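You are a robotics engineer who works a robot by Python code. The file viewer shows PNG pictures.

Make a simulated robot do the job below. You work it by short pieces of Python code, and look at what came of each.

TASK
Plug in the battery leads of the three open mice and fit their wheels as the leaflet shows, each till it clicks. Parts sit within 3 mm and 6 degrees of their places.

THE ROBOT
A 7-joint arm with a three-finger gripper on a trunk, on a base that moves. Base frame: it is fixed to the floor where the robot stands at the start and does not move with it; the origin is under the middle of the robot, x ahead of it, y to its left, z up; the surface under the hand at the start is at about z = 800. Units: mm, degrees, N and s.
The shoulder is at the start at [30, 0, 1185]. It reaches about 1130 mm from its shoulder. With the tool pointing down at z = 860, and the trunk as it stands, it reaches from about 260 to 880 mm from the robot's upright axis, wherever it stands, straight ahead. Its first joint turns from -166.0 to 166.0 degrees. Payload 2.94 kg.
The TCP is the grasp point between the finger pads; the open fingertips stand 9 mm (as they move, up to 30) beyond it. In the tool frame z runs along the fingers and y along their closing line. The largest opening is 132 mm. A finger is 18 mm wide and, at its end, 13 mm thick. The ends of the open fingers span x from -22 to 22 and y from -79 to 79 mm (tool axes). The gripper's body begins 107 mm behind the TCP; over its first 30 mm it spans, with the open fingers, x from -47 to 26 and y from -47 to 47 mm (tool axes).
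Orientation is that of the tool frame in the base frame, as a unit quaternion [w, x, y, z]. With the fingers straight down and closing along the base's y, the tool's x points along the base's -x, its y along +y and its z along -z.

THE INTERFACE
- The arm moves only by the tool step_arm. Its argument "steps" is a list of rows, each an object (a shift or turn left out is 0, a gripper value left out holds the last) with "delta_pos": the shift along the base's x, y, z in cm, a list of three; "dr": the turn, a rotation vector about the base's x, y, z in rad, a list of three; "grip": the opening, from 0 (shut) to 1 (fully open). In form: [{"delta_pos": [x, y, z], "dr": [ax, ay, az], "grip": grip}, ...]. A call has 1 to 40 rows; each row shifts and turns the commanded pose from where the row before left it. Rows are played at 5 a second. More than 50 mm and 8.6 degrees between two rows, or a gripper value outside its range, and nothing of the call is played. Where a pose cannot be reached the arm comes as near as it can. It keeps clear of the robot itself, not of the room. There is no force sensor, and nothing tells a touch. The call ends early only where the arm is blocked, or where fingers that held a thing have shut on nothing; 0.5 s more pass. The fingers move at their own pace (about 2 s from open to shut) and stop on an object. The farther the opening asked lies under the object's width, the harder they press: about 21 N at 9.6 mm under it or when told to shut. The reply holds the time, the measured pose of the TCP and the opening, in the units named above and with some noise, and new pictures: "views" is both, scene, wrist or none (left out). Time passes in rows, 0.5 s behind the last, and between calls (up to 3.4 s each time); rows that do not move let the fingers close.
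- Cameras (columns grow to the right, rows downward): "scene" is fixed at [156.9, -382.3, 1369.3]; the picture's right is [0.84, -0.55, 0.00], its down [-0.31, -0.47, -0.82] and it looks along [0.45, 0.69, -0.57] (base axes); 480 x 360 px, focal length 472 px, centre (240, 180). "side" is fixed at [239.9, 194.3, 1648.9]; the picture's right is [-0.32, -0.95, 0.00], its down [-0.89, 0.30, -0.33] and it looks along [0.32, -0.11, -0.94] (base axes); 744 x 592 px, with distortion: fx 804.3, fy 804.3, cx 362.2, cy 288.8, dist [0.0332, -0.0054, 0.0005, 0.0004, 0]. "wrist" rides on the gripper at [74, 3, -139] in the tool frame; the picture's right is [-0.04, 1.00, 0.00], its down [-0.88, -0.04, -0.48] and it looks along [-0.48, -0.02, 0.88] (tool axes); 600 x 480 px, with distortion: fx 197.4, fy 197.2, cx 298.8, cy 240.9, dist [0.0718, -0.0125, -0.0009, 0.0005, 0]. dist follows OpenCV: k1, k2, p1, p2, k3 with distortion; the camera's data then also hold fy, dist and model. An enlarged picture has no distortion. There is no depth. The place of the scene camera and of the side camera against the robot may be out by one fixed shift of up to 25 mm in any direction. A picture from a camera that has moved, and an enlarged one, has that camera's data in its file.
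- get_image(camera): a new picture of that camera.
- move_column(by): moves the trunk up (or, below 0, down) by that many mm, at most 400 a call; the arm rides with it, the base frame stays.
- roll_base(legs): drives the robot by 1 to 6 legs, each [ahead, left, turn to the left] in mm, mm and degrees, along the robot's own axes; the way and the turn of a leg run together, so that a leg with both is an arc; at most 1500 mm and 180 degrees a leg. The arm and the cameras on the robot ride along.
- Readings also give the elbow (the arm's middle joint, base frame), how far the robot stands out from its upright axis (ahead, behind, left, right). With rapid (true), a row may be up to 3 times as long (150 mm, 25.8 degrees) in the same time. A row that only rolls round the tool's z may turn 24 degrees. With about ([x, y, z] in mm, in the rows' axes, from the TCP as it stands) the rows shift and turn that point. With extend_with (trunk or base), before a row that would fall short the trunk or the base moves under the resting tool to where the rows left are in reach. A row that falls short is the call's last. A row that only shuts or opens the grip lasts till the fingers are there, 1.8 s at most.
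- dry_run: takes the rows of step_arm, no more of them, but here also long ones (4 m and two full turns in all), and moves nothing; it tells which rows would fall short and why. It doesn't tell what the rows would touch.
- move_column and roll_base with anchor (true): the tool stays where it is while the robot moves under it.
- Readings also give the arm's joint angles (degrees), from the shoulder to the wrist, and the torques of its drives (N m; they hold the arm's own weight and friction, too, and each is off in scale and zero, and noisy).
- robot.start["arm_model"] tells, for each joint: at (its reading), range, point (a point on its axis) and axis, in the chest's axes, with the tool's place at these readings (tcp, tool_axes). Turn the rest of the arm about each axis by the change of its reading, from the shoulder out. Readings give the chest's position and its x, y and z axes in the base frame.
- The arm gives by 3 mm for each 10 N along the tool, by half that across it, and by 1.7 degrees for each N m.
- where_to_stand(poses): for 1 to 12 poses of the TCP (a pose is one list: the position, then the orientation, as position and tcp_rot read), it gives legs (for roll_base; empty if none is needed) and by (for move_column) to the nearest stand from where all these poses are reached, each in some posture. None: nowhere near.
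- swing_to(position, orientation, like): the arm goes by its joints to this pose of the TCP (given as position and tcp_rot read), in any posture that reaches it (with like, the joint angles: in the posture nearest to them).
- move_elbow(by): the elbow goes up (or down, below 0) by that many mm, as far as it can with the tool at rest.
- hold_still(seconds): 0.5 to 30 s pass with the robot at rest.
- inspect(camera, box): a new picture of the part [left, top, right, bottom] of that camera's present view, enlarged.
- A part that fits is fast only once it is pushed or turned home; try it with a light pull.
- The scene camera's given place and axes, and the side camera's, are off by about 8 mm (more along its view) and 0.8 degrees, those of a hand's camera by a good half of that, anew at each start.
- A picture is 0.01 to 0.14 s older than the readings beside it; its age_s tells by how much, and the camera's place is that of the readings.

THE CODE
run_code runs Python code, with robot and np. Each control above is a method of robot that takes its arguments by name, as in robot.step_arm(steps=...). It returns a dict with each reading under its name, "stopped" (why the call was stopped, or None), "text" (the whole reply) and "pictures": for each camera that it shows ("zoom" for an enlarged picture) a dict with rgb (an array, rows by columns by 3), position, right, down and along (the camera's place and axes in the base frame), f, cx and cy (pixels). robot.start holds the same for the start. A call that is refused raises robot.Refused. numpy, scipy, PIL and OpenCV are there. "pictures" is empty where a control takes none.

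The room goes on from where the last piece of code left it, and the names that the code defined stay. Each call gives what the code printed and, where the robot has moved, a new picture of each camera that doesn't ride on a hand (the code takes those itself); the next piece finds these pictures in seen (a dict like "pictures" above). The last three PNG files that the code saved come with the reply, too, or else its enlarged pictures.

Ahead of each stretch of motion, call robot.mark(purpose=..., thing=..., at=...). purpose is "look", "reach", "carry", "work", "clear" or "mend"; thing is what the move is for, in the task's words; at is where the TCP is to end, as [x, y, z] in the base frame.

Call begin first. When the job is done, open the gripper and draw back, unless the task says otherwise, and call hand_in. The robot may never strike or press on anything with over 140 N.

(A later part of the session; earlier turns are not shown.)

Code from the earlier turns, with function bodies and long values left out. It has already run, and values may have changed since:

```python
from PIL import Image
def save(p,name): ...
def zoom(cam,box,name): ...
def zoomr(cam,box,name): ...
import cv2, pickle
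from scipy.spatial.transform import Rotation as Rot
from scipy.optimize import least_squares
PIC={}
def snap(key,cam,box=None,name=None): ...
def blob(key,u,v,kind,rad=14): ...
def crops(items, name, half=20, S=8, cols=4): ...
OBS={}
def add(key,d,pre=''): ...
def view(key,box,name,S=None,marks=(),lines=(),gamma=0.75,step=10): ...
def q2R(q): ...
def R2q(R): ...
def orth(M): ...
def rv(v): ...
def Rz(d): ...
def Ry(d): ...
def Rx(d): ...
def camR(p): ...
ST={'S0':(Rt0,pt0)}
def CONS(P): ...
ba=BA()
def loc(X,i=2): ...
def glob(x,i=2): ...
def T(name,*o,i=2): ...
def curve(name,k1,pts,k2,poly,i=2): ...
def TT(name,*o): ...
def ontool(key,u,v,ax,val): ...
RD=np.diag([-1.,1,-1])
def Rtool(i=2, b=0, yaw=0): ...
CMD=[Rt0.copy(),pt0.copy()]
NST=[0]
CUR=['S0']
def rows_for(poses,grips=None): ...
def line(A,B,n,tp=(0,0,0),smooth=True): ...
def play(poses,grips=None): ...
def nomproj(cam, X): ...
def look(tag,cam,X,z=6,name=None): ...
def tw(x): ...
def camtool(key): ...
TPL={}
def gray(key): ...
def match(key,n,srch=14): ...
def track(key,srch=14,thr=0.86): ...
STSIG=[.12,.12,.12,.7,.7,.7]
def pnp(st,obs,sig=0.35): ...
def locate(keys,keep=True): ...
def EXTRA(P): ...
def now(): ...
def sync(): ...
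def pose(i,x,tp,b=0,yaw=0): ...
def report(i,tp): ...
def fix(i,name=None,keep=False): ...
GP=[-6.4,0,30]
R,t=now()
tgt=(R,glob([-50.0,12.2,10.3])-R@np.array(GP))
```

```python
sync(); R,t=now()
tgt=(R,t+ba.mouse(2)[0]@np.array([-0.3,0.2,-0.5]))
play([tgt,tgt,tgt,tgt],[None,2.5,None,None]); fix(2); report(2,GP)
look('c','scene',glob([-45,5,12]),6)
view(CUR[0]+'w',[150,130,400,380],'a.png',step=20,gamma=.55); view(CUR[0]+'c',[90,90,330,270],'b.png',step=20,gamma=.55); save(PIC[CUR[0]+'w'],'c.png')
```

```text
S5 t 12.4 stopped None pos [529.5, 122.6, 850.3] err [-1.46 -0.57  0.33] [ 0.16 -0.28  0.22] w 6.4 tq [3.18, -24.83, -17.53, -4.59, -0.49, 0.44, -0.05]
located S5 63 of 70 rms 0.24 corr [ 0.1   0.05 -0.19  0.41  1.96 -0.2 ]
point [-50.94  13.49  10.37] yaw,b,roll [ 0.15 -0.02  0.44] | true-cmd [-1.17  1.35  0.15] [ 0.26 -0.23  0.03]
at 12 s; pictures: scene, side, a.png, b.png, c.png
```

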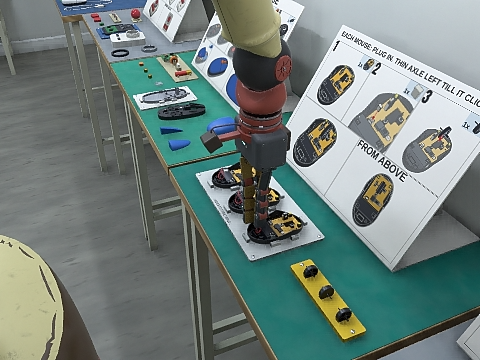

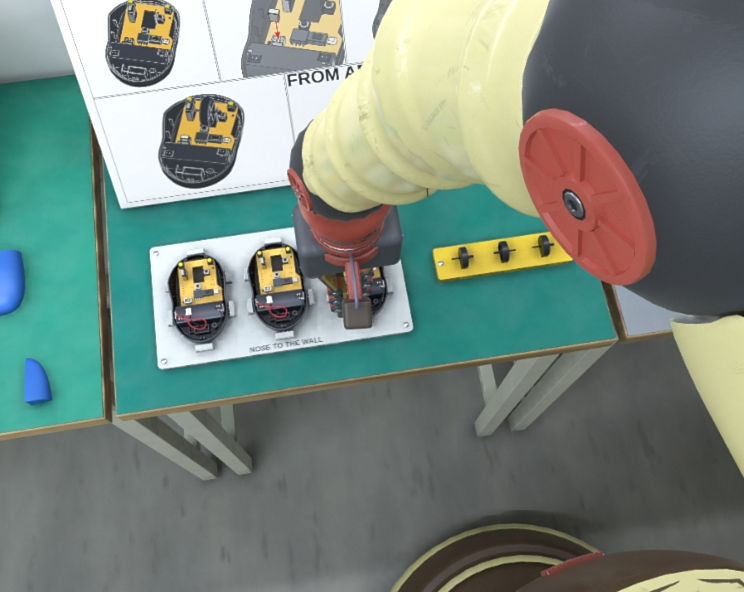

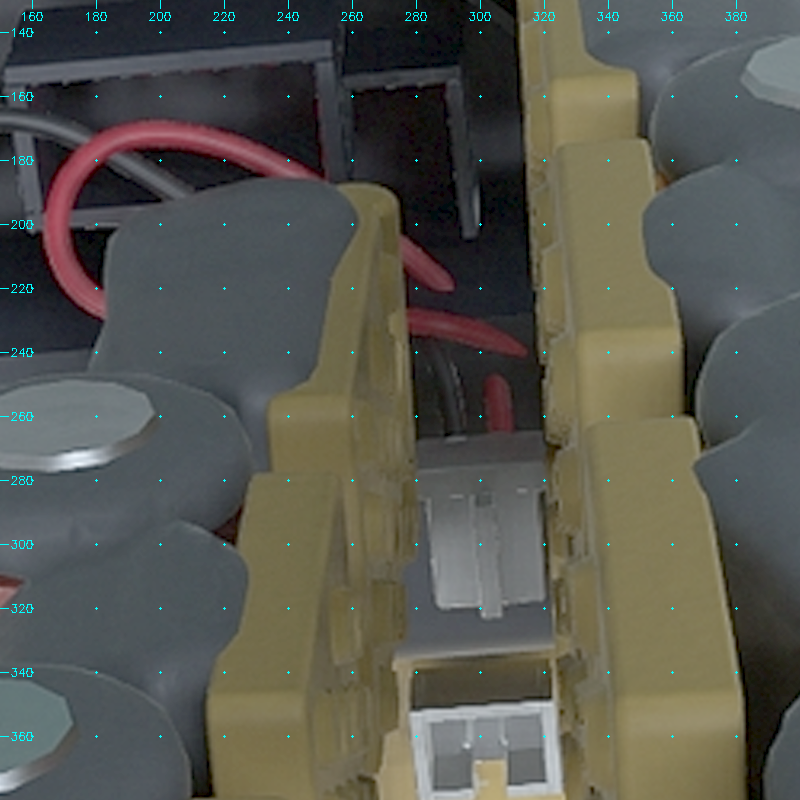

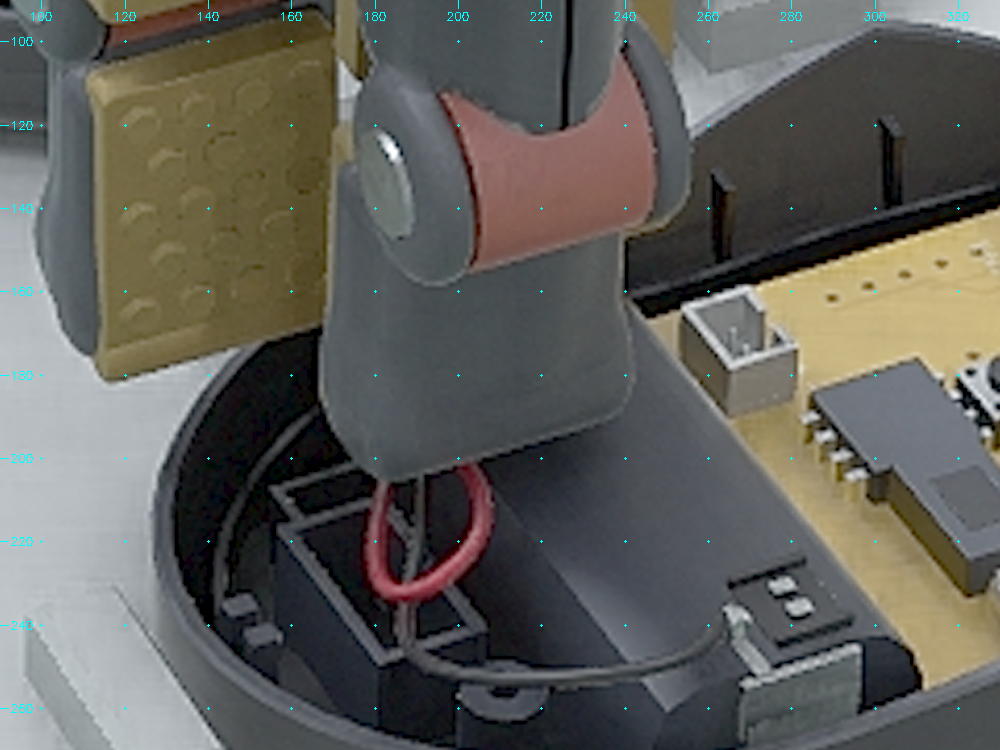

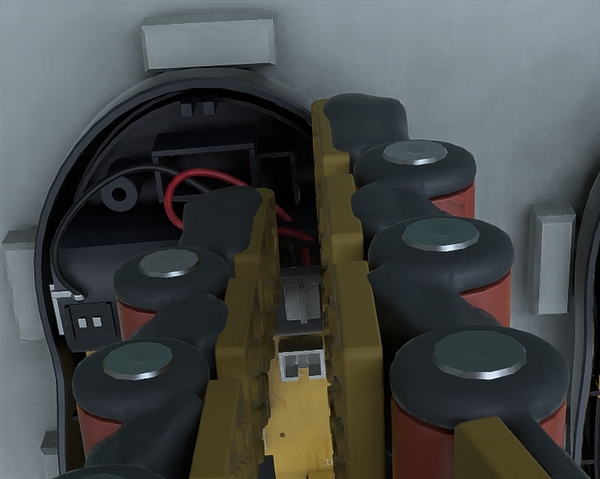

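```python
from scipy.interpolate import splprep,splev,CubicSpline
from scipy.spatial import cKDTree
def dense(p,n=300):
    p=np.array(p,float); s=np.r_[0,np.cumsum(np.linalg.norm(np.diff(p,axis=0),axis=1))]
    return CubicSpline(s,p)(np.linspace(0,s[-1],n))
blk={'s0m2':[(497,358),(510,368),(517,392),(512,421),(496,449),(472,470),(445,477),(418,472),(385,454),(355,437),(337,422),(330,405),(329.5,392)],
 'c0m2':[(211,211),(206,218),(190,223),(165,226),(143,225),(132,219),(131,208),(134,193),(139,173),(143,160),(150,152),(157,147.5)],
 'S1wf':[(172,174),(161,163),(158,145),(163,121),(178,100),(200,86),(220,82),(240,87),(265,104),(290,123),(305,135),(309,148),(309.5,160)],
 'w0a':[(132,174),(128,166),(129,154),(136,139),(148,127),(162,121),(174,120.5),(184,126),(197,138),(211,152),(219,163),(221,173),(220,181)]}
D={k:dense(v,800) for k,v in blk.items()}; trees={k:cKDTree(v) for k,v in D.items()}
sp=dense(blk['s0m2'],40)
def pts(z): return np.array([ba.onz('s0m2',*p,ba.P['mz'][0]+zz) for p,zz in zip(sp,z)])
def res(z):
    X=pts(z); return np.concatenate([trees[k].query(ba.proj(k,X))[0] for k in('c0m2','S1wf','w0a')]+[np.diff(z,2)*8])
r=least_squares(res,np.full(40,10.)); X=loc(pts(r.x)); print(X[::3]); print('black length',np.linalg.norm(np.diff(X,axis=0),axis=1).sum())
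def mousecheck(key):
    o=track(key,8,.85)
    for i in range(3):
        e=[loc(ba.onz(key,m[0],m[1],ba.world(n)[2]),i)-ba.P[ba.pname(n)] for n,m in o.items() if n.startswith('m%d.'%i)]
        if e: print(key,'mouse',i,len(e),np.median(e,0))
mousecheck('S5c');mousecheck('S4c');mousecheck('S2c');mousecheck('c0m2');mousecheck('S5w1');mousecheck('S5w2')
```

```text
[[-49.52 -20.36  11.48]
 [-53.34 -22.84  11.62]
 [-58.15 -22.63  11.58]
 [-62.32 -20.89  10.95]
 [-65.64 -18.17   9.65]
 [-68.1  -14.7    8.02]
 [-69.1  -10.58   6.19]
 [-68.3   -6.17   4.55]
 [-66.16  -2.12   3.96]
 [-63.48   1.45   4.58]
 [-60.91   4.98   5.71]
 [-58.42   8.53   7.23]
 [-55.25  11.08   9.31]
 [-51.32  11.17  11.62]]
black length 60.12157808944921
S5c mouse 1 2 [-0.07  0.16 -0.  ]
S5c mouse 2 10 [-0.85  0.03 -0.  ]
S4c mouse 1 2 [-0.07  0.16 -0.  ]
S4c mouse 2 11 [-0.02 -0.12 -0.  ]
S2c mouse 1 2 [-0.07  0.16 -0.  ]
S2c mouse 2 8 [-0.   -0.04 -0.  ]
c0m2 mouse 1 3 [-0.07 -0.03  0.  ]
c0m2 mouse 2 10 [-0.   -0.01 -0.  ]
S5w1 mouse 1 17 [ 0.03 -0.02 -0.  ]
S5w1 mouse 2 7 [-1.06  0.27 -0.  ]
S5w2 mouse 0 11 [-0.03 -0.    0.  ]
S5w2 mouse 1 19 [ 0.04  0.01 -0.  ]
S5w2 mouse 2 6 [-1.08  0.4  -0.  ]
at 12 s; pictures: none, as the robot has not moved
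```

```python
MP={i:np.zeros(6) for i in range(3)}   # present offset of each mouse from its first pose (local rot deg, local shift)
def mframe(i,d=None):
    d=MP[i] if d is None else d
    R,t=ba.mouse(i); c=np.array([-30.,0,0]); Q=rv(np.radians(d[:3]))
    return R@Q, t+R@(d[3:]+c-Q@c)
def loc(X,i=2):
    R,t=mframe(i); return (np.asarray(X)-t)@R
def glob(x,i=2):
    R,t=mframe(i); return np.asarray(x,float)@R.T+t
def world(n):
    if n[0]=='m' and n[2:3]=='.': return glob(ba.P['L:'+n[3:]],int(n[1]))
    return ba.P['W:'+n]
def match(key,n,srch=14):
    pn=ba.pname(n); k0,u0,v0,z,r=TPL[pn]
    X=world(n); X0=ba.world('m1.'+pn[2:]) if pn[0]=='L' else X
    R,t=ba.cam(key)
    if (X-t)@R[:,2]<30: return None
    sq=np.array([[-r,-r,0],[r,-r,0],[r,r,0],[-r,r,0]])@ba.mouse(1)[0].T
    c=ba.proj(key,X); a=ba.proj(key,X+sq)-c; b=ba.proj(k0,X0+sq)-ba.proj(k0,X0)+[u0,v0]
    h=int(np.ceil(np.abs(a).max()))+1; g=gray(key); H,W=g.shape
    if not(h<c[0]<W-h-1 and h<c[1]<H-h-1): return None
    M=cv2.getPerspectiveTransform((a+h).astype(np.float32),b.astype(np.float32))
    sc=np.sqrt(cv2.contourArea(b.astype(np.float32))/cv2.contourArea(a.astype(np.float32)))
    g0=gray(k0)
    if sc>1.2: g0=cv2.GaussianBlur(g0,(0,0),0.45*sc)
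    tp=cv2.warpPerspective(g0,M,(2*h+1,2*h+1),flags=cv2.INTER_CUBIC|cv2.WARP_INVERSE_MAP)
    mk=np.zeros(tp.shape,np.uint8); cv2.fillConvexPoly(mk,np.round(a+h).astype(np.int32),1)
    if mk.sum()<40: return None
    ci=np.round(c).astype(int); pad=h+srch; gp=cv2.copyMakeBorder(g,pad,pad,pad,pad,cv2.BORDER_REPLICATE)
    win=gp[ci[1]:ci[1]+2*pad+1,ci[0]:ci[0]+2*pad+1]
    s=np.nan_to_num(cv2.matchTemplate(win,tp,cv2.TM_CCOEFF_NORMED,mask=mk),nan=0,posinf=0,neginf=0)
    j,i=np.unravel_index(s.argmax(),s.shape)
    if i in(0,2*srch) or j in(0,2*srch): return None
    w=win[j:j+2*h+1,i:i+2*h+1][mk>0]; tt=tp[mk>0]
    ratio=(w.std()/w.mean())/(tt.std()/tt.mean())
    if not(0.55<ratio<2.2) or not(0.3<w.mean()/tt.mean()<1.5): return None
    sub=lambda a,b,c_:0.5*(a-c_)/(a-2*b+c_)
    return ci[0]-srch+i+sub(*s[j,i-1:i+2]),ci[1]-srch+j+sub(*s[j-1:j+2,i]),float(s[j,i])
MSIG=np.array([.15,.15,1.5,2,2,.08])
def pnp(st,obs,i,sig=0.35,msig=None):
    msig=MSIG if msig is None else msig
    keys=sorted({k for k,n in obs}); pre='m%s.'%i
    D={k:(np.array([ba.P[ba.pname(n)] if n.startswith(pre) else world(n) for kk,n in obs if kk==k]),np.array([m[:2] for (kk,n),m in obs.items() if kk==k]),np.array([n.startswith(pre) for kk,n in obs if kk==k])) for k in keys}
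    def res(x):
        P=dict(ba.P); P['st:'+st]=x[:6]; R,t=mframe(i or 0,x[6:])
        e=np.vstack([ba.proj(k,np.where(D[k][2][:,None],D[k][0]@R.T+t,D[k][0]),P)-D[k][1] for k in keys])/sig
        return np.concatenate([e.ravel(),x[:6]/np.array(STSIG)/2,x[6:]/msig])
    r=least_squares(res,np.r_[ba.P.get('st:'+st,np.zeros(6)),MP[i] if i is not None else np.zeros(6)],loss='soft_l1'); r=least_squares(res,r.x,loss='cauchy',f_scale=2)
    ba.P['st:'+st]=r.x[:6]
    if i is not None: MP[i]=r.x[6:]
MH={}
def locate(keys,i,keep=False,msig=None):
    st=PIC[keys[0]]['st']
    for sr,thr in((30,.88),(6,.85),(3,.83)):
        obs={(k,n):m for k in keys for n,m in track(k,sr,thr).items() if not(PIC[k]['cam']=='scene' and n[3:] in('s3','sc','yL','yR','tabs','rcv','cFL','notch'))}
        pnp(st,obs,i,msig=msig)
    e={kn:np.linalg.norm(ba.proj(kn[0],world(kn[1]))-m[:2]) for kn,m in obs.items()}
    good=[kn for kn in obs if e[kn]<1.5]
    MH[st]=dict(MP={k:v.copy() for k,v in MP.items()},obs={kn:obs[kn] for kn in good})
    print('located',st,len(good),'of',len(obs),'own',{c:sum(1 for k,n in good if n.startswith('m%s.'%i) and PIC[k]['cam']==c) for c in('wrist','side','scene')},'rms',round(float(np.sqrt(np.mean([e[k]**2 for k in good]))),2),'corr',ba.P['st:'+st],'mouse',MP[i] if i is not None else '')
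def fix(i,msig=None):
    j=1 if i!=1 else 2
    ks=[look('w','wrist',tw([0,0,30]),6),look('w1','wrist',glob([-30,0,5],i),3),look('w2','wrist',glob([-30,0,5],j),3.5),look('w3','wrist',glob([-90,0,-5],1),3.5),
        look('c','scene',glob([-28,5,8],i),6),look('s','side',glob([-28,5,8],i),6)]
    if i==1: ks.append(look('w4','wrist',glob([-30,0,5],0),3.5))
    locate(ks,i,msig=msig); return ks
def boxe(lo,hi):
    c=np.array([[x,y,z] for x in(lo[0],hi[0]) for y in(lo[1],hi[1]) for z in(lo[2],hi[2])],float)
    return [(c[a],c[b]) for a in range(8) for b in range(a+1,8) if bin(a^b).count('1')==1]
PLUG=boxe([-.7,-3.2,-1.9],[.7,3.2,1.9])+boxe([.7,-2.72,-1.7],[6.8,2.72,1.7])+boxe([1.2,-.52,1.7],[6.8,.52,2.8])
SOCK=boxe([-33.36,9.42,0],[-27.73,17.05,4.94])
def ov(key,edges,R,t,col=(0,255,0)):
    return [(ba.proj(key,t+R@a),ba.proj(key,t+R@b),col) for a,b in edges]
def plug_in_hand(x,z,th,y=0):
    R,t=now(); return R@RD@Ry(th), t+R@np.array([x,y,z])
def vat(key,X,half,name=None,lines=(),gamma=.55,S=None,marks=()):
    c=ba.proj(key,X); return view(key,[c[0]-half,c[1]-half,c[0]+half,c[1]+half],name,S=S or 400/half,lines=lines,gamma=gamma,step=10 if half<70 else 20,marks=marks)
def pair(key,X,half,name,lines,gamma=.55):
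    a=vat(key,X,half,None,(),gamma,S=290/half); b=vat(key,X,half,None,lines,gamma,S=290/half); Image.fromarray(np.hstack([a,b])).save(name)
fix(2); report(2,GP)
Rm,tm=ba.mouse(2); P0=tm+Rm@np.array([-49.85,12.25,11.72])
pair('S2w',P0+Rm[:,0]*3,45,'a.png',ov('S2w',PLUG,Rm,P0)); pair('c0m2',P0+Rm[:,0]*3,25,'b.png',ov('c0m2',PLUG,Rm,P0),.8)
R,t=now(); 
for p in [(283,284),(286,319.5),(320,319)]: X=ba.onz('S5w',*p,ba.P['mz'][0]+13.5); print(loc(X),(X-t)@R)
pair('S5w',tw([-9,0,28]),45,'c.png',ov('S5w',PLUG,*plug_in_hand(-6,28.6,0)))
```

```text
located S5 93 of 96 own {'wrist': 20, 'side': 2, 'scene': 8} rms 0.23 corr [ 0.15  0.05 -0.18  0.47  1.96 -0.34] mouse [ 0.07 -0.01  1.96 -0.89 -0.55 -0.01]
point [-49.51  14.75  10.22] yaw,b,roll [ 0.17 -0.01  0.49] | true-cmd [-1.12  1.39  0.01] [ 0.31 -0.22  0.04]
[-49.73  12.05  13.5 ] [-6.26 -2.68 26.71]
[-43.58  11.93  13.5 ] [-12.42  -2.61  26.71]
[-43.19  17.27  13.49] [-12.64   2.74  26.75]
at 12 s; pictures: a.png, b.png, c.png
```

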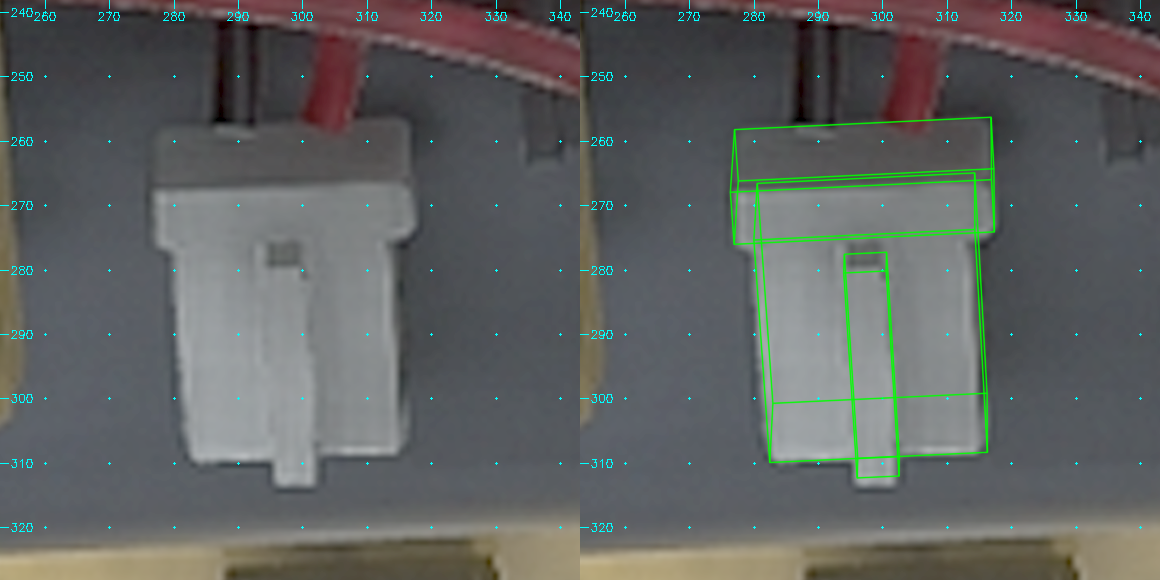

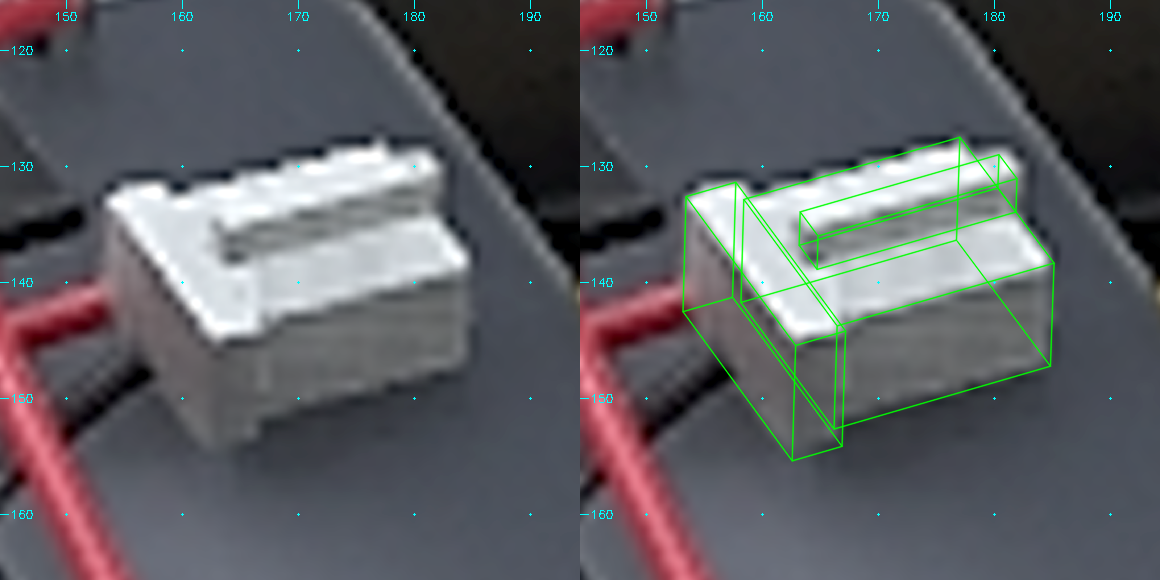

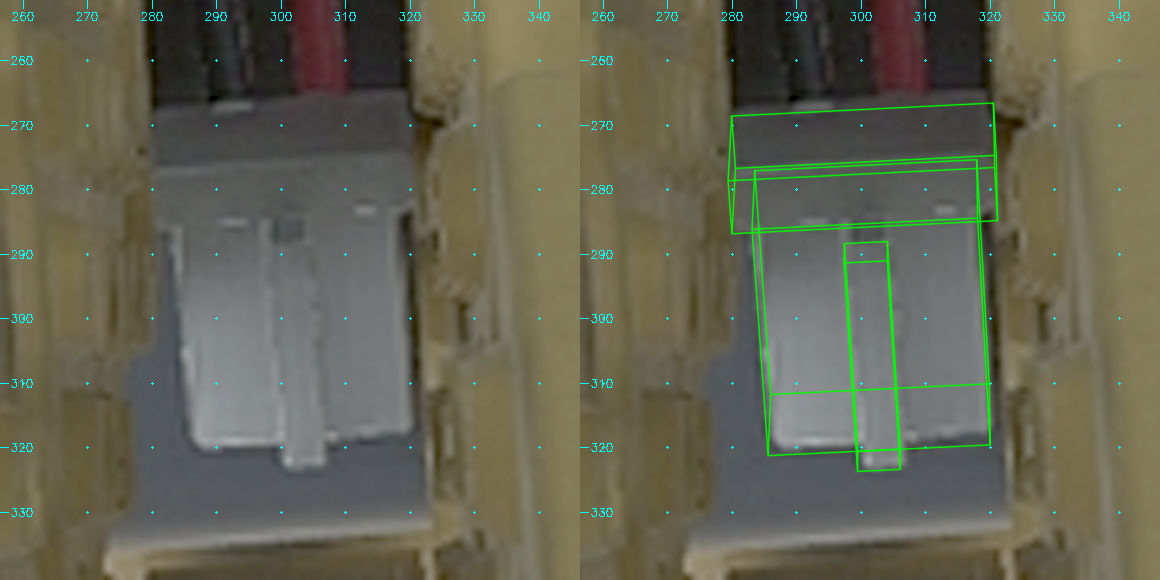

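```python
def Rtool(i=2,b=0,yaw=0): return ba.mouse(i)[0]@Rz(yaw+MP[i][2])@Ry(b)@RD
def rel(i,d): return (CMD[0].copy(),CMD[1]+ba.mouse(i)[0]@np.array(d,float))
robot.mark(purpose='reach',thing='battery lead plug of the right mouse',at=rel(2,[-2.3,1,1])[1].tolist())
p1=rel(2,[0,0.5,1.0]); p2=rel(2,[-1.2,0.7,2.2])
play([p1,p1,p2],[None,12,None]); fix(2); report(2,GP)
view(CUR[0]+'w',[150,130,400,380],'a.png',step=20,gamma=.55); view(CUR[0]+'c',[50,90,290,270],'b.png',step=20,gamma=.55)
pair(CUR[0]+'w',tw([-9,0,28]),45,'c.png',ov(CUR[0]+'w',PLUG,*plug_in_hand(-7,29.5,0)))
```

```text
S6 t 13.9 stopped None pos [528.8, 123.1, 853.1] err [-1.09 -0.96  0.93] [-0.16 -0.02  0.11] w 12.3 tq [0.6, -25.99, -18.42, -5.56, 0.13, 0.29, -0.04]
located S6 99 of 99 own {'wrist': 19, 'side': 2, 'scene': 12} rms 0.28 corr [ 0.03  0.05 -0.07  0.65  0.32 -1.22] mouse [ 0.03 -0.01  2.11 -0.9  -0.41  0.02]
point [-49.93  13.22  12.1 ] yaw,b,roll [0.17 0.17 0.01] | true-cmd [-0.33 -0.78 -0.29] [-0.14  0.03  0.04]
at 14 s; pictures: scene, side, a.png, b.png, c.png
```

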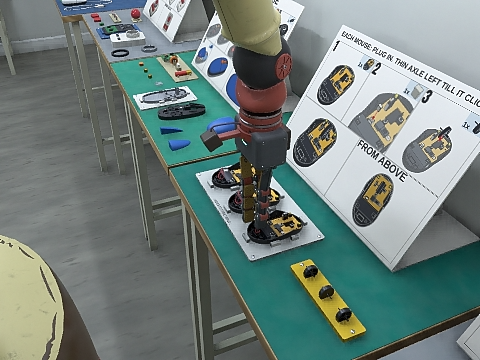

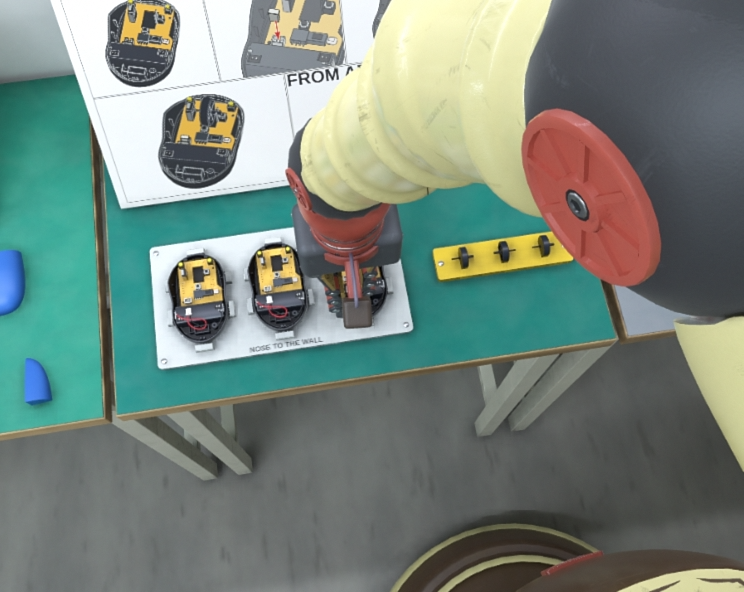

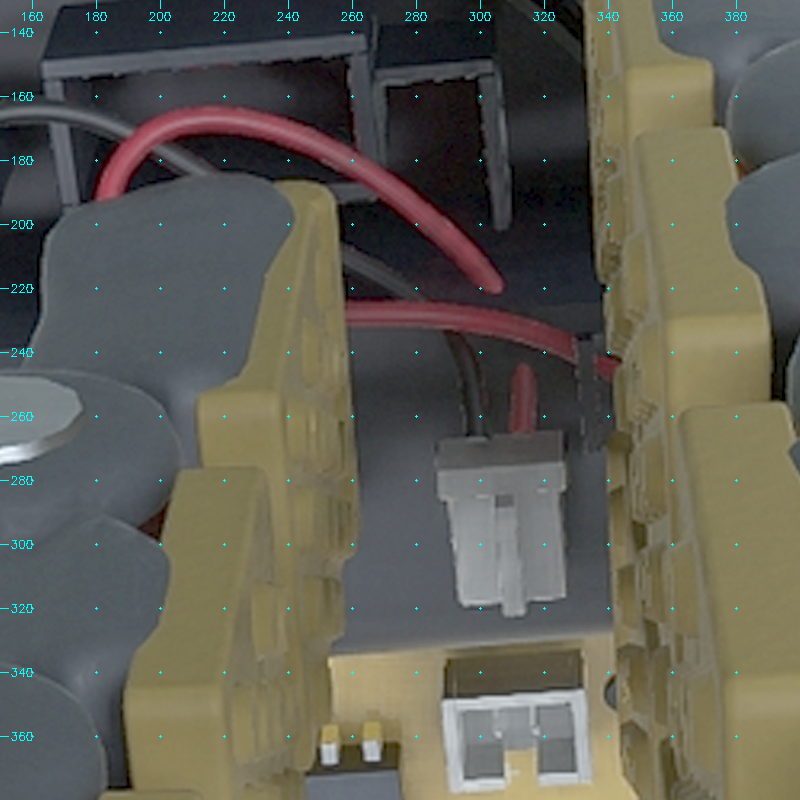

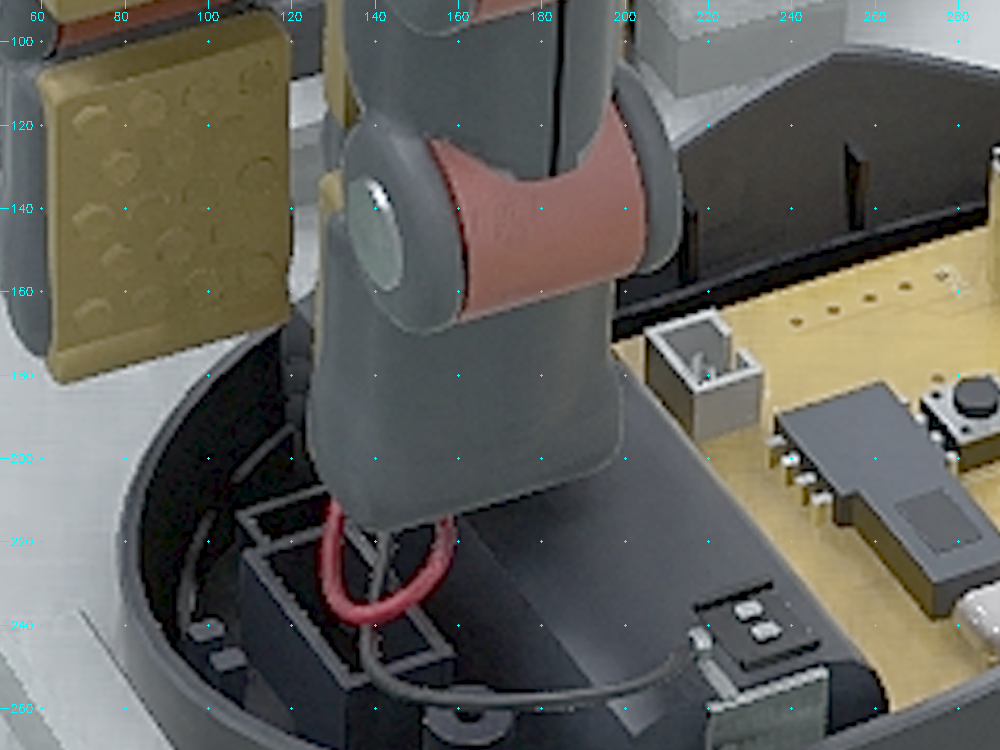

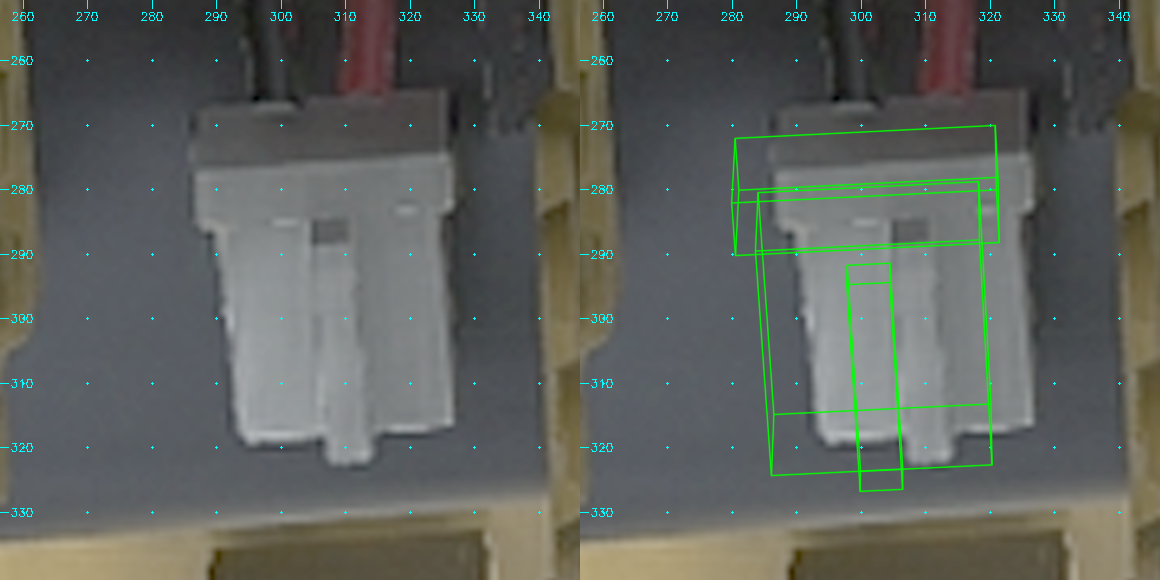

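```python
PLUG=boxe([-.7,-3.2,-1.8],[.7,3.2,1.8])+boxe([.7,-2.7,-1.7],[6.8,2.7,1.7])+boxe([1.1,-.55,1.7],[6.85,.55,2.8])
sync(); p1=rel(2,[-0.6,0.8,-1.2])
play([p1,p1],[None,5.0]); fix(2); report(2,GP)
view(CUR[0]+'w',[150,130,400,380],'a.png',step=20,gamma=.55)
pair(CUR[0]+'w',tw([-9,0,28]),45,'c.png',ov(CUR[0]+'w',PLUG,*plug_in_hand(-7,29.3,0)))
```

```text
S7 t 14.8 stopped None pos [528.0, 126.0, 852.1] err [-0.99  1.69  1.42] [-0.04 -0.16  0.07] w 5.2 tq [1.77, -24.97, -17.68, -4.92, -0.1, 0.6, -0.09]
located S7 100 of 101 own {'wrist': 19, 'side': 2, 'scene': 10} rms 0.29 corr [ 0.12  0.12 -0.04  0.71 -0.28 -1.29] mouse [ 0.11  0.02  3.42 -0.93 -0.14 -0.01]
point [-50.57  15.67  11.03] yaw,b,roll [0.19 0.13 0.1 ] | true-cmd [-0.49  1.4   0.13] [ 0.09 -0.05  0.03]
at 16 s; pictures: scene, side, a.png, c.png
```

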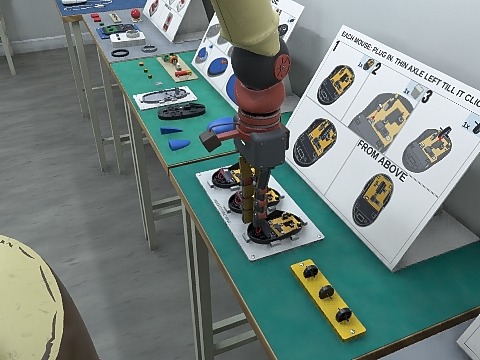

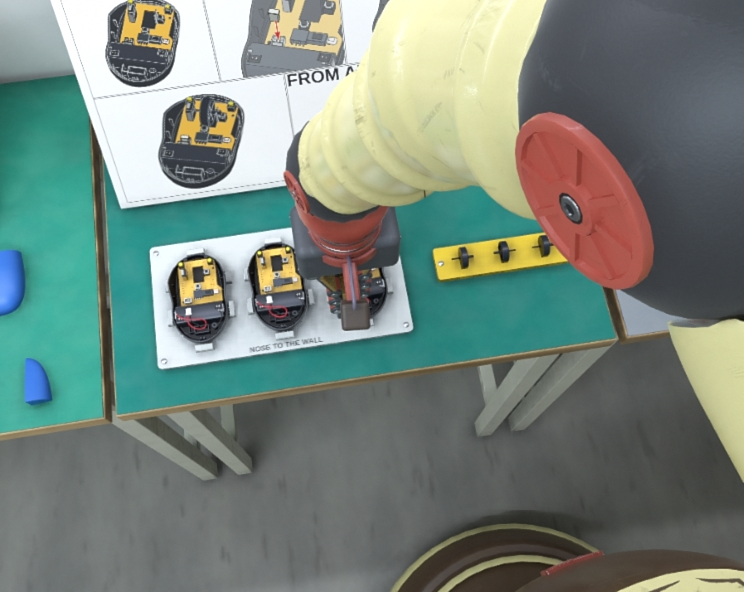

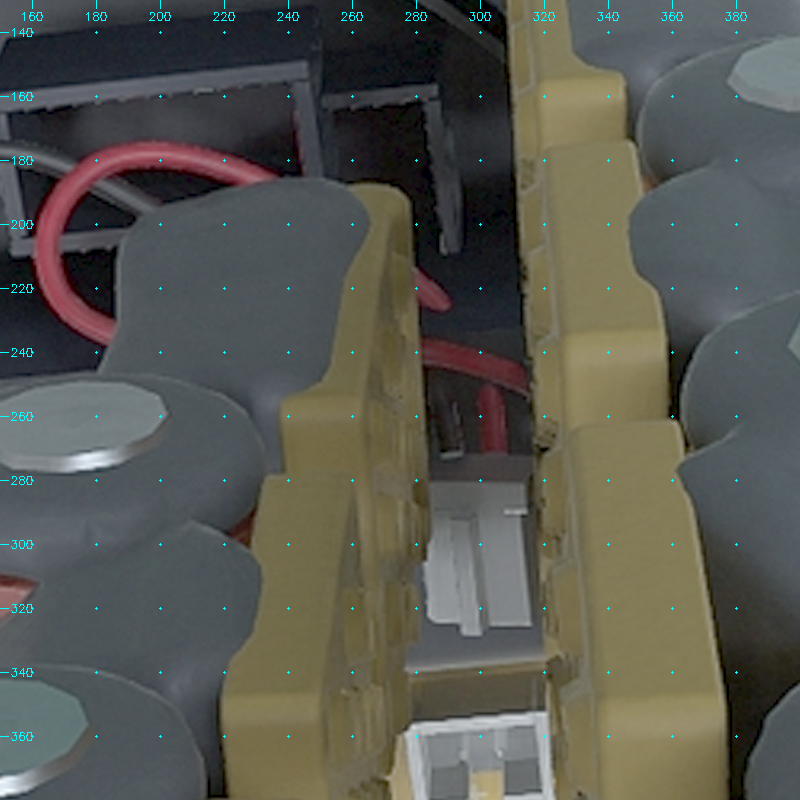

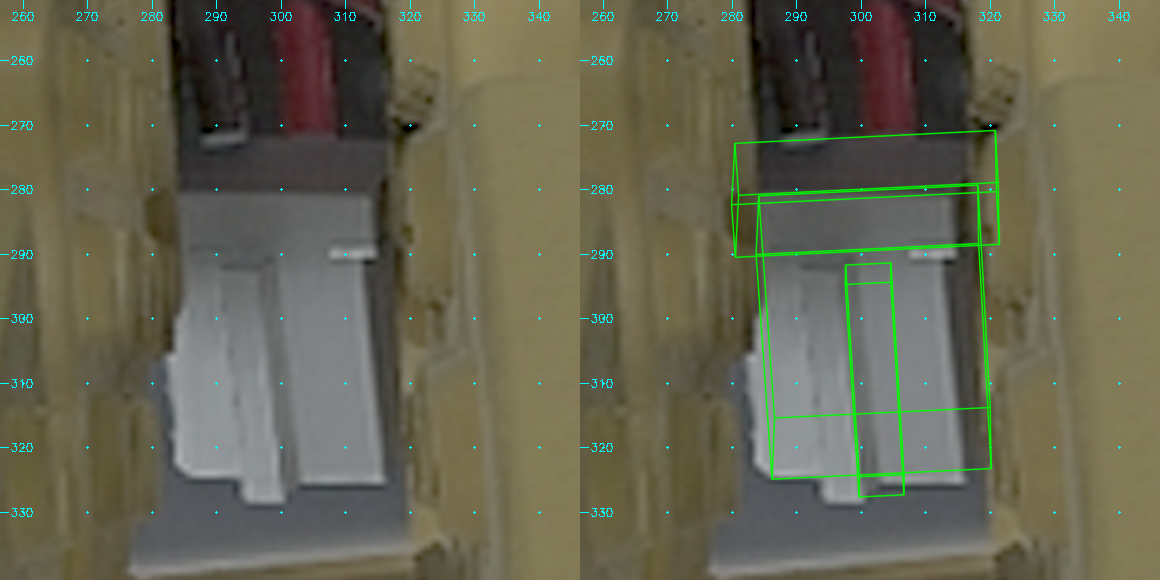

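```python
def restation():
    old=CUR[0]; NST[0]+=1; st='S%d'%NST[0]; CUR[0]=st; ST[st]=ba.tool(old)
restation(); fix(2); report(2,GP)
pair(CUR[0]+'w',tw([-9,0,28]),45,'c.png',ov(CUR[0]+'w',PLUG,*plug_in_hand(-7,29.3,0)))
view(CUR[0]+'c',[40,90,240,260],'b.png',step=20,gamma=.55)
view('w0c',[320,125,490,360],'a.png',step=20,gamma=.7)
```

```text
located S8 98 of 99 own {'wrist': 18, 'side': 2, 'scene': 10} rms 0.26 corr [ 0.01 -0.01 -0.01  0.01  0.01 -0.07] mouse [ 0.09  0.02  3.44 -0.94 -0.16  0.  ]
point [-50.55  15.7   10.95] yaw,b,roll [0.19 0.13 0.11] | true-cmd [-0.48  1.41  0.07] [ 0.09 -0.06  0.02]
at 16 s; pictures: c.png, b.png, a.png
```

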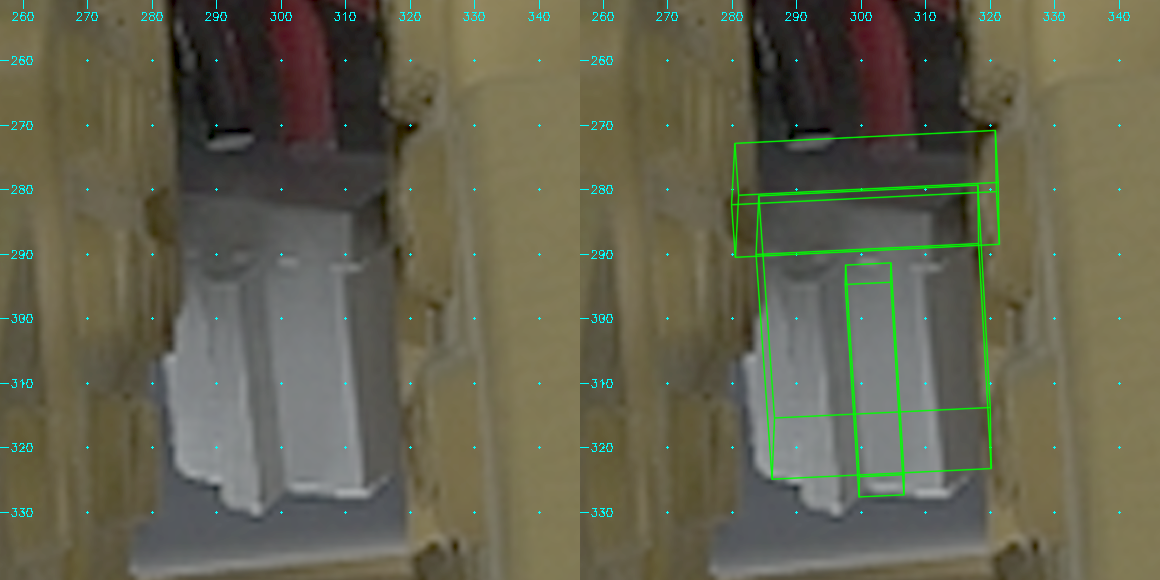

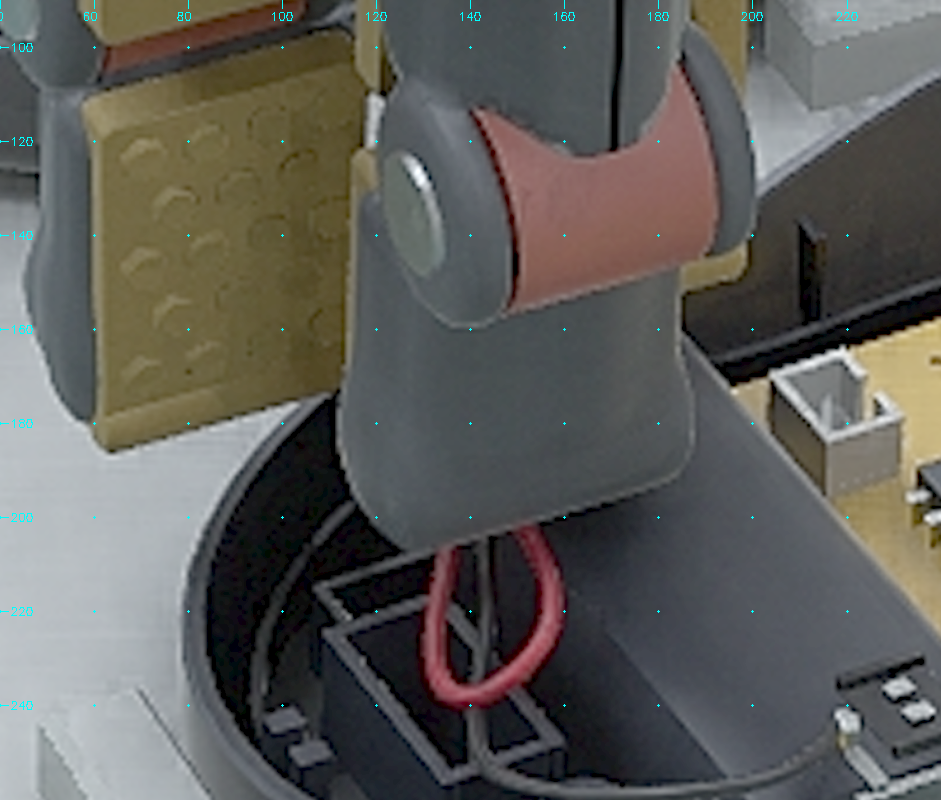

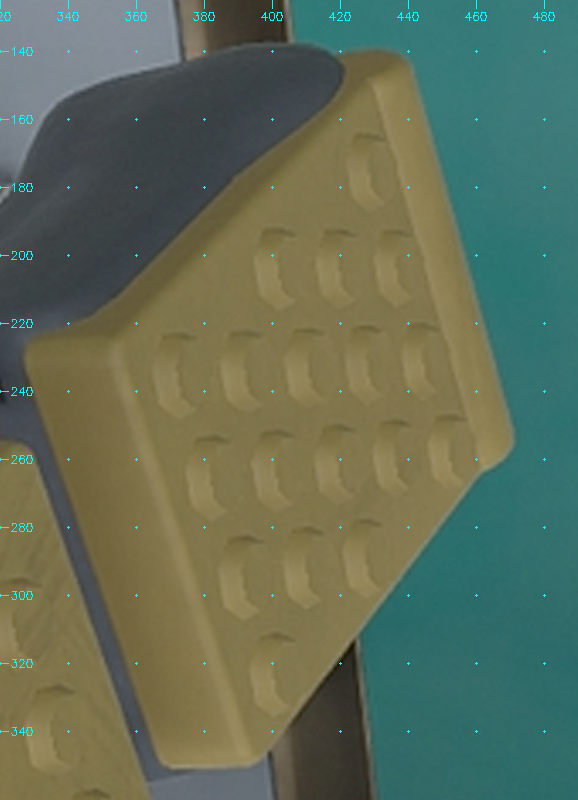

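```python
for k,w,pts_ in [('S8c',5.2,[(63,186),(60,181),(61,178),(100,178),(100,170)]),('S6c',12.3,[(64,182),(61,177),(62,174),(117,168),(117,161)]),('S4c',13.8,[(117,176.5),(114,172),(115,168.5),(170,162.5),(170,155)])]:
    for p in pts_: print(k,p,ontool(k,*p,1,w/2),ontool(k,*p,1,w/2+.5))
def fitplug(key,pts,x0,prior=(30,30,30,3,3,1.0)):
    R,t=ba.tool(PIC[key]['st']); A=np.array([p[0] for p in pts],float); U=np.array([p[1] for p in pts],float); x0=np.array(x0,float)
    fr=lambda x:(R@RD@Ry(x[1])@Rz(x[2])@Rx(x[0]),t+R@x[3:])
    def res(x):
        Rp,tp=fr(x); return np.r_[(ba.proj(key,A@Rp.T+tp)-U).ravel()/.5,(x-x0)/prior]
    r=least_squares(res,x0); print('plug roll,th,yaw,x,y,z',r.x,'res',np.abs(r.fun[:-6]).max()*.5); return r.x,fr(r.x)
x,F=fitplug('S8w',[((-.7,3.2,1.8),(310.5,283.5)),((.7,3.2,1.8),(312,292.5)),((6.8,2.7,1.7),(312.5,327.3)),((6.85,.55,2.8),(296.7,330.5)),((6.85,-.55,2.8),(290.5,329)),((1.1,0,2.8),(291,294.3)),((-.7,1.2,-1.8),(308,273.5))],[20,0,0,-7,0,29])
print(loc(F[1]))
pair('S8w',tw([-9,0,28]),45,'c.png',ov('S8w',PLUG,*F))
for p in [(440,143),(430,150),(471,255),(461,263),(355,226),(395,348)]: print(p,ontool('w0c',*p,1,-65.9),ontool('w0c',*p,1,-66.6))
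for p in [(436,140),(441,145),(430,150),(420,143),(405,138),(385,138),(355,146),(337,154),(322,184)]: print(p,ontool('w0c',*p,0,9))
```

```text
S8c (63, 186) [22.26  2.6  27.03] [22.03  3.1  27.49]
S8c (60, 181) [23.23  2.6  24.8 ] [23.    3.1  25.26]
S8c (61, 178) [22.91  2.6  23.77] [22.68  3.1  24.23]
S8c (100, 178) [10.37  2.6  28.04] [10.14  3.1  28.51]
S8c (100, 170) [10.41  2.6  24.98] [10.18  3.1  25.44]
S6c (64, 182) [22.41  6.15 28.02] [22.19  6.65 28.48]
S6c (61, 177) [23.38  6.15 25.79] [23.15  6.65 26.25]
S6c (62, 174) [23.06  6.15 24.76] [22.84  6.65 25.22]
S6c (117, 168) [ 5.34  6.15 28.47] [ 5.1   6.65 28.93]
S6c (117, 161) [ 5.38  6.15 25.79] [ 5.14  6.65 26.25]
S4c (117, 176.5) [22.36  6.9  27.96] [22.13  7.4  28.43]
S4c (114, 172) [23.33  6.9  25.91] [23.1   7.4  26.38]
S4c (115, 168.5) [23.02  6.9  24.69] [22.79  7.4  25.15]
S4c (170, 162.5) [ 5.24  6.9  28.41] [ 5.    7.4  28.87]
S4c (170, 155) [ 5.29  6.9  25.52] [ 5.05  7.4  25.99]
plug roll,th,yaw,x,y,z [22.47 -3.19  1.64 -6.69 -0.55 28.15] res 1.0264561743404101
[-50.28  15.13  12.8 ]
(440, 143) [  9.23 -65.9    7.54] [  8.63 -66.6    8.99]
(430, 150) [  9.66 -65.9    4.24] [  9.07 -66.6    5.66]
(471, 255) [ -8.17 -65.9    7.49] [ -8.94 -66.6    8.93]
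(461, 263) [ -7.48 -65.9    3.95] [ -8.24 -66.6    5.36]
(355, 226) [ 10.16 -65.9  -18.46] [  9.57 -66.6  -17.27]
(395, 348) [ -6.82 -65.9  -18.45] [ -7.58 -66.6  -17.25]
(436, 140) [  9.   -67.15   9.23]
(441, 145) [  9.   -65.76   7.37]
(430, 150) [  9.   -66.68   5.82]
(420, 143) [  9.   -69.07   8.45]
(405, 138) [  9.   -71.99  10.52]
(385, 138) [  9.   -74.95  10.89]
(355, 146) [  9.   -78.15   8.55]
(337, 154) [  9.   -79.52   6.06]
(322, 184) [  9.   -77.11  -3.55]
at 16 s; pictures: c.png
```

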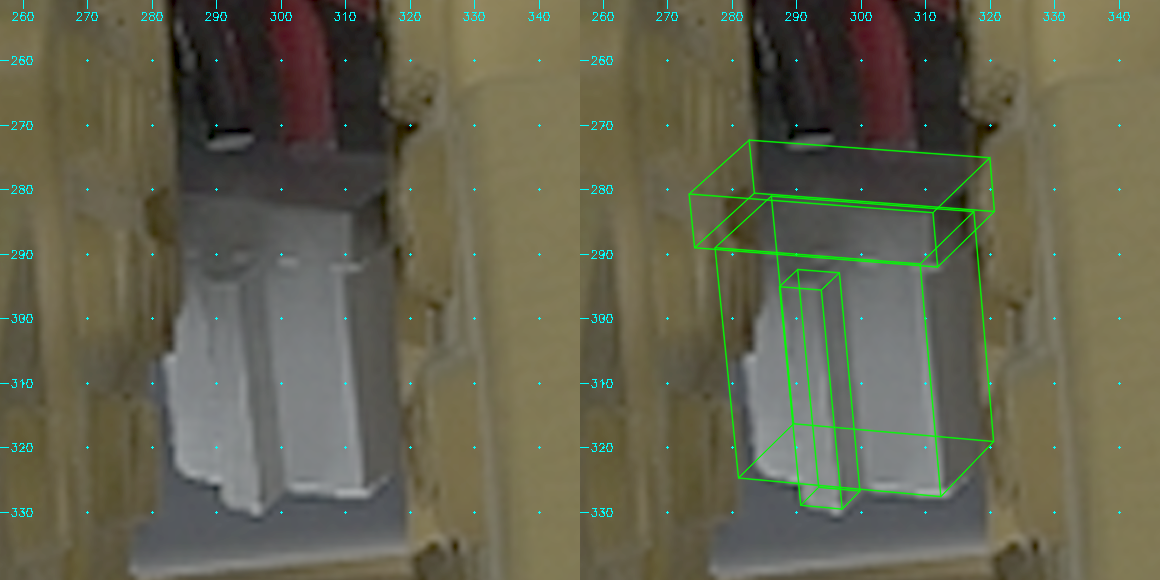

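```python
robot.mark(purpose='mend',thing='battery lead plug of the right mouse',at=rel(2,[0,0,-1.8])[1].tolist())
sync(); p0=rel(2,[0,0,0]); p1=rel(2,[0,-1.0,-2.0])
play([p0,p0,p1,p1],[12.5,None,None,None]); fix(2); report(2,GP)
view(CUR[0]+'w',[150,130,400,380],'a.png',step=20,gamma=.55); view(CUR[0]+'c',[40,90,240,260],'b.png',step=20,gamma=.55)
pair(CUR[0]+'w',tw([-9,0,28]),45,'c.png',ov(CUR[0]+'w',PLUG,*plug_in_hand(-7,27.5,0)))
```

```text
S9 t 17.1 stopped None pos [528.5, 123.3, 851.2] err [-0.05 -1.44  2.46] [-0.13 -0.11  0.04] w 13.0 tq [1.21, -23.77, -17.08, -5.09, 0.05, 0.34, -0.05]
located S9 100 of 101 own {'wrist': 23, 'side': 2, 'scene': 10} rms 0.25 corr [ 0.14 -0.01 -0.03 -0.04  0.57 -1.36] mouse [-0.08 -0.07  3.38 -0.95 -0.1   0.03]
point [-50.55  13.73  10.11] yaw,b,roll [0.2  0.01 0.13] | true-cmd [ 0.11 -0.86  1.11] [ 0.   -0.12  0.01]
at 17 s; pictures: scene, side, a.png, b.png, c.png
```

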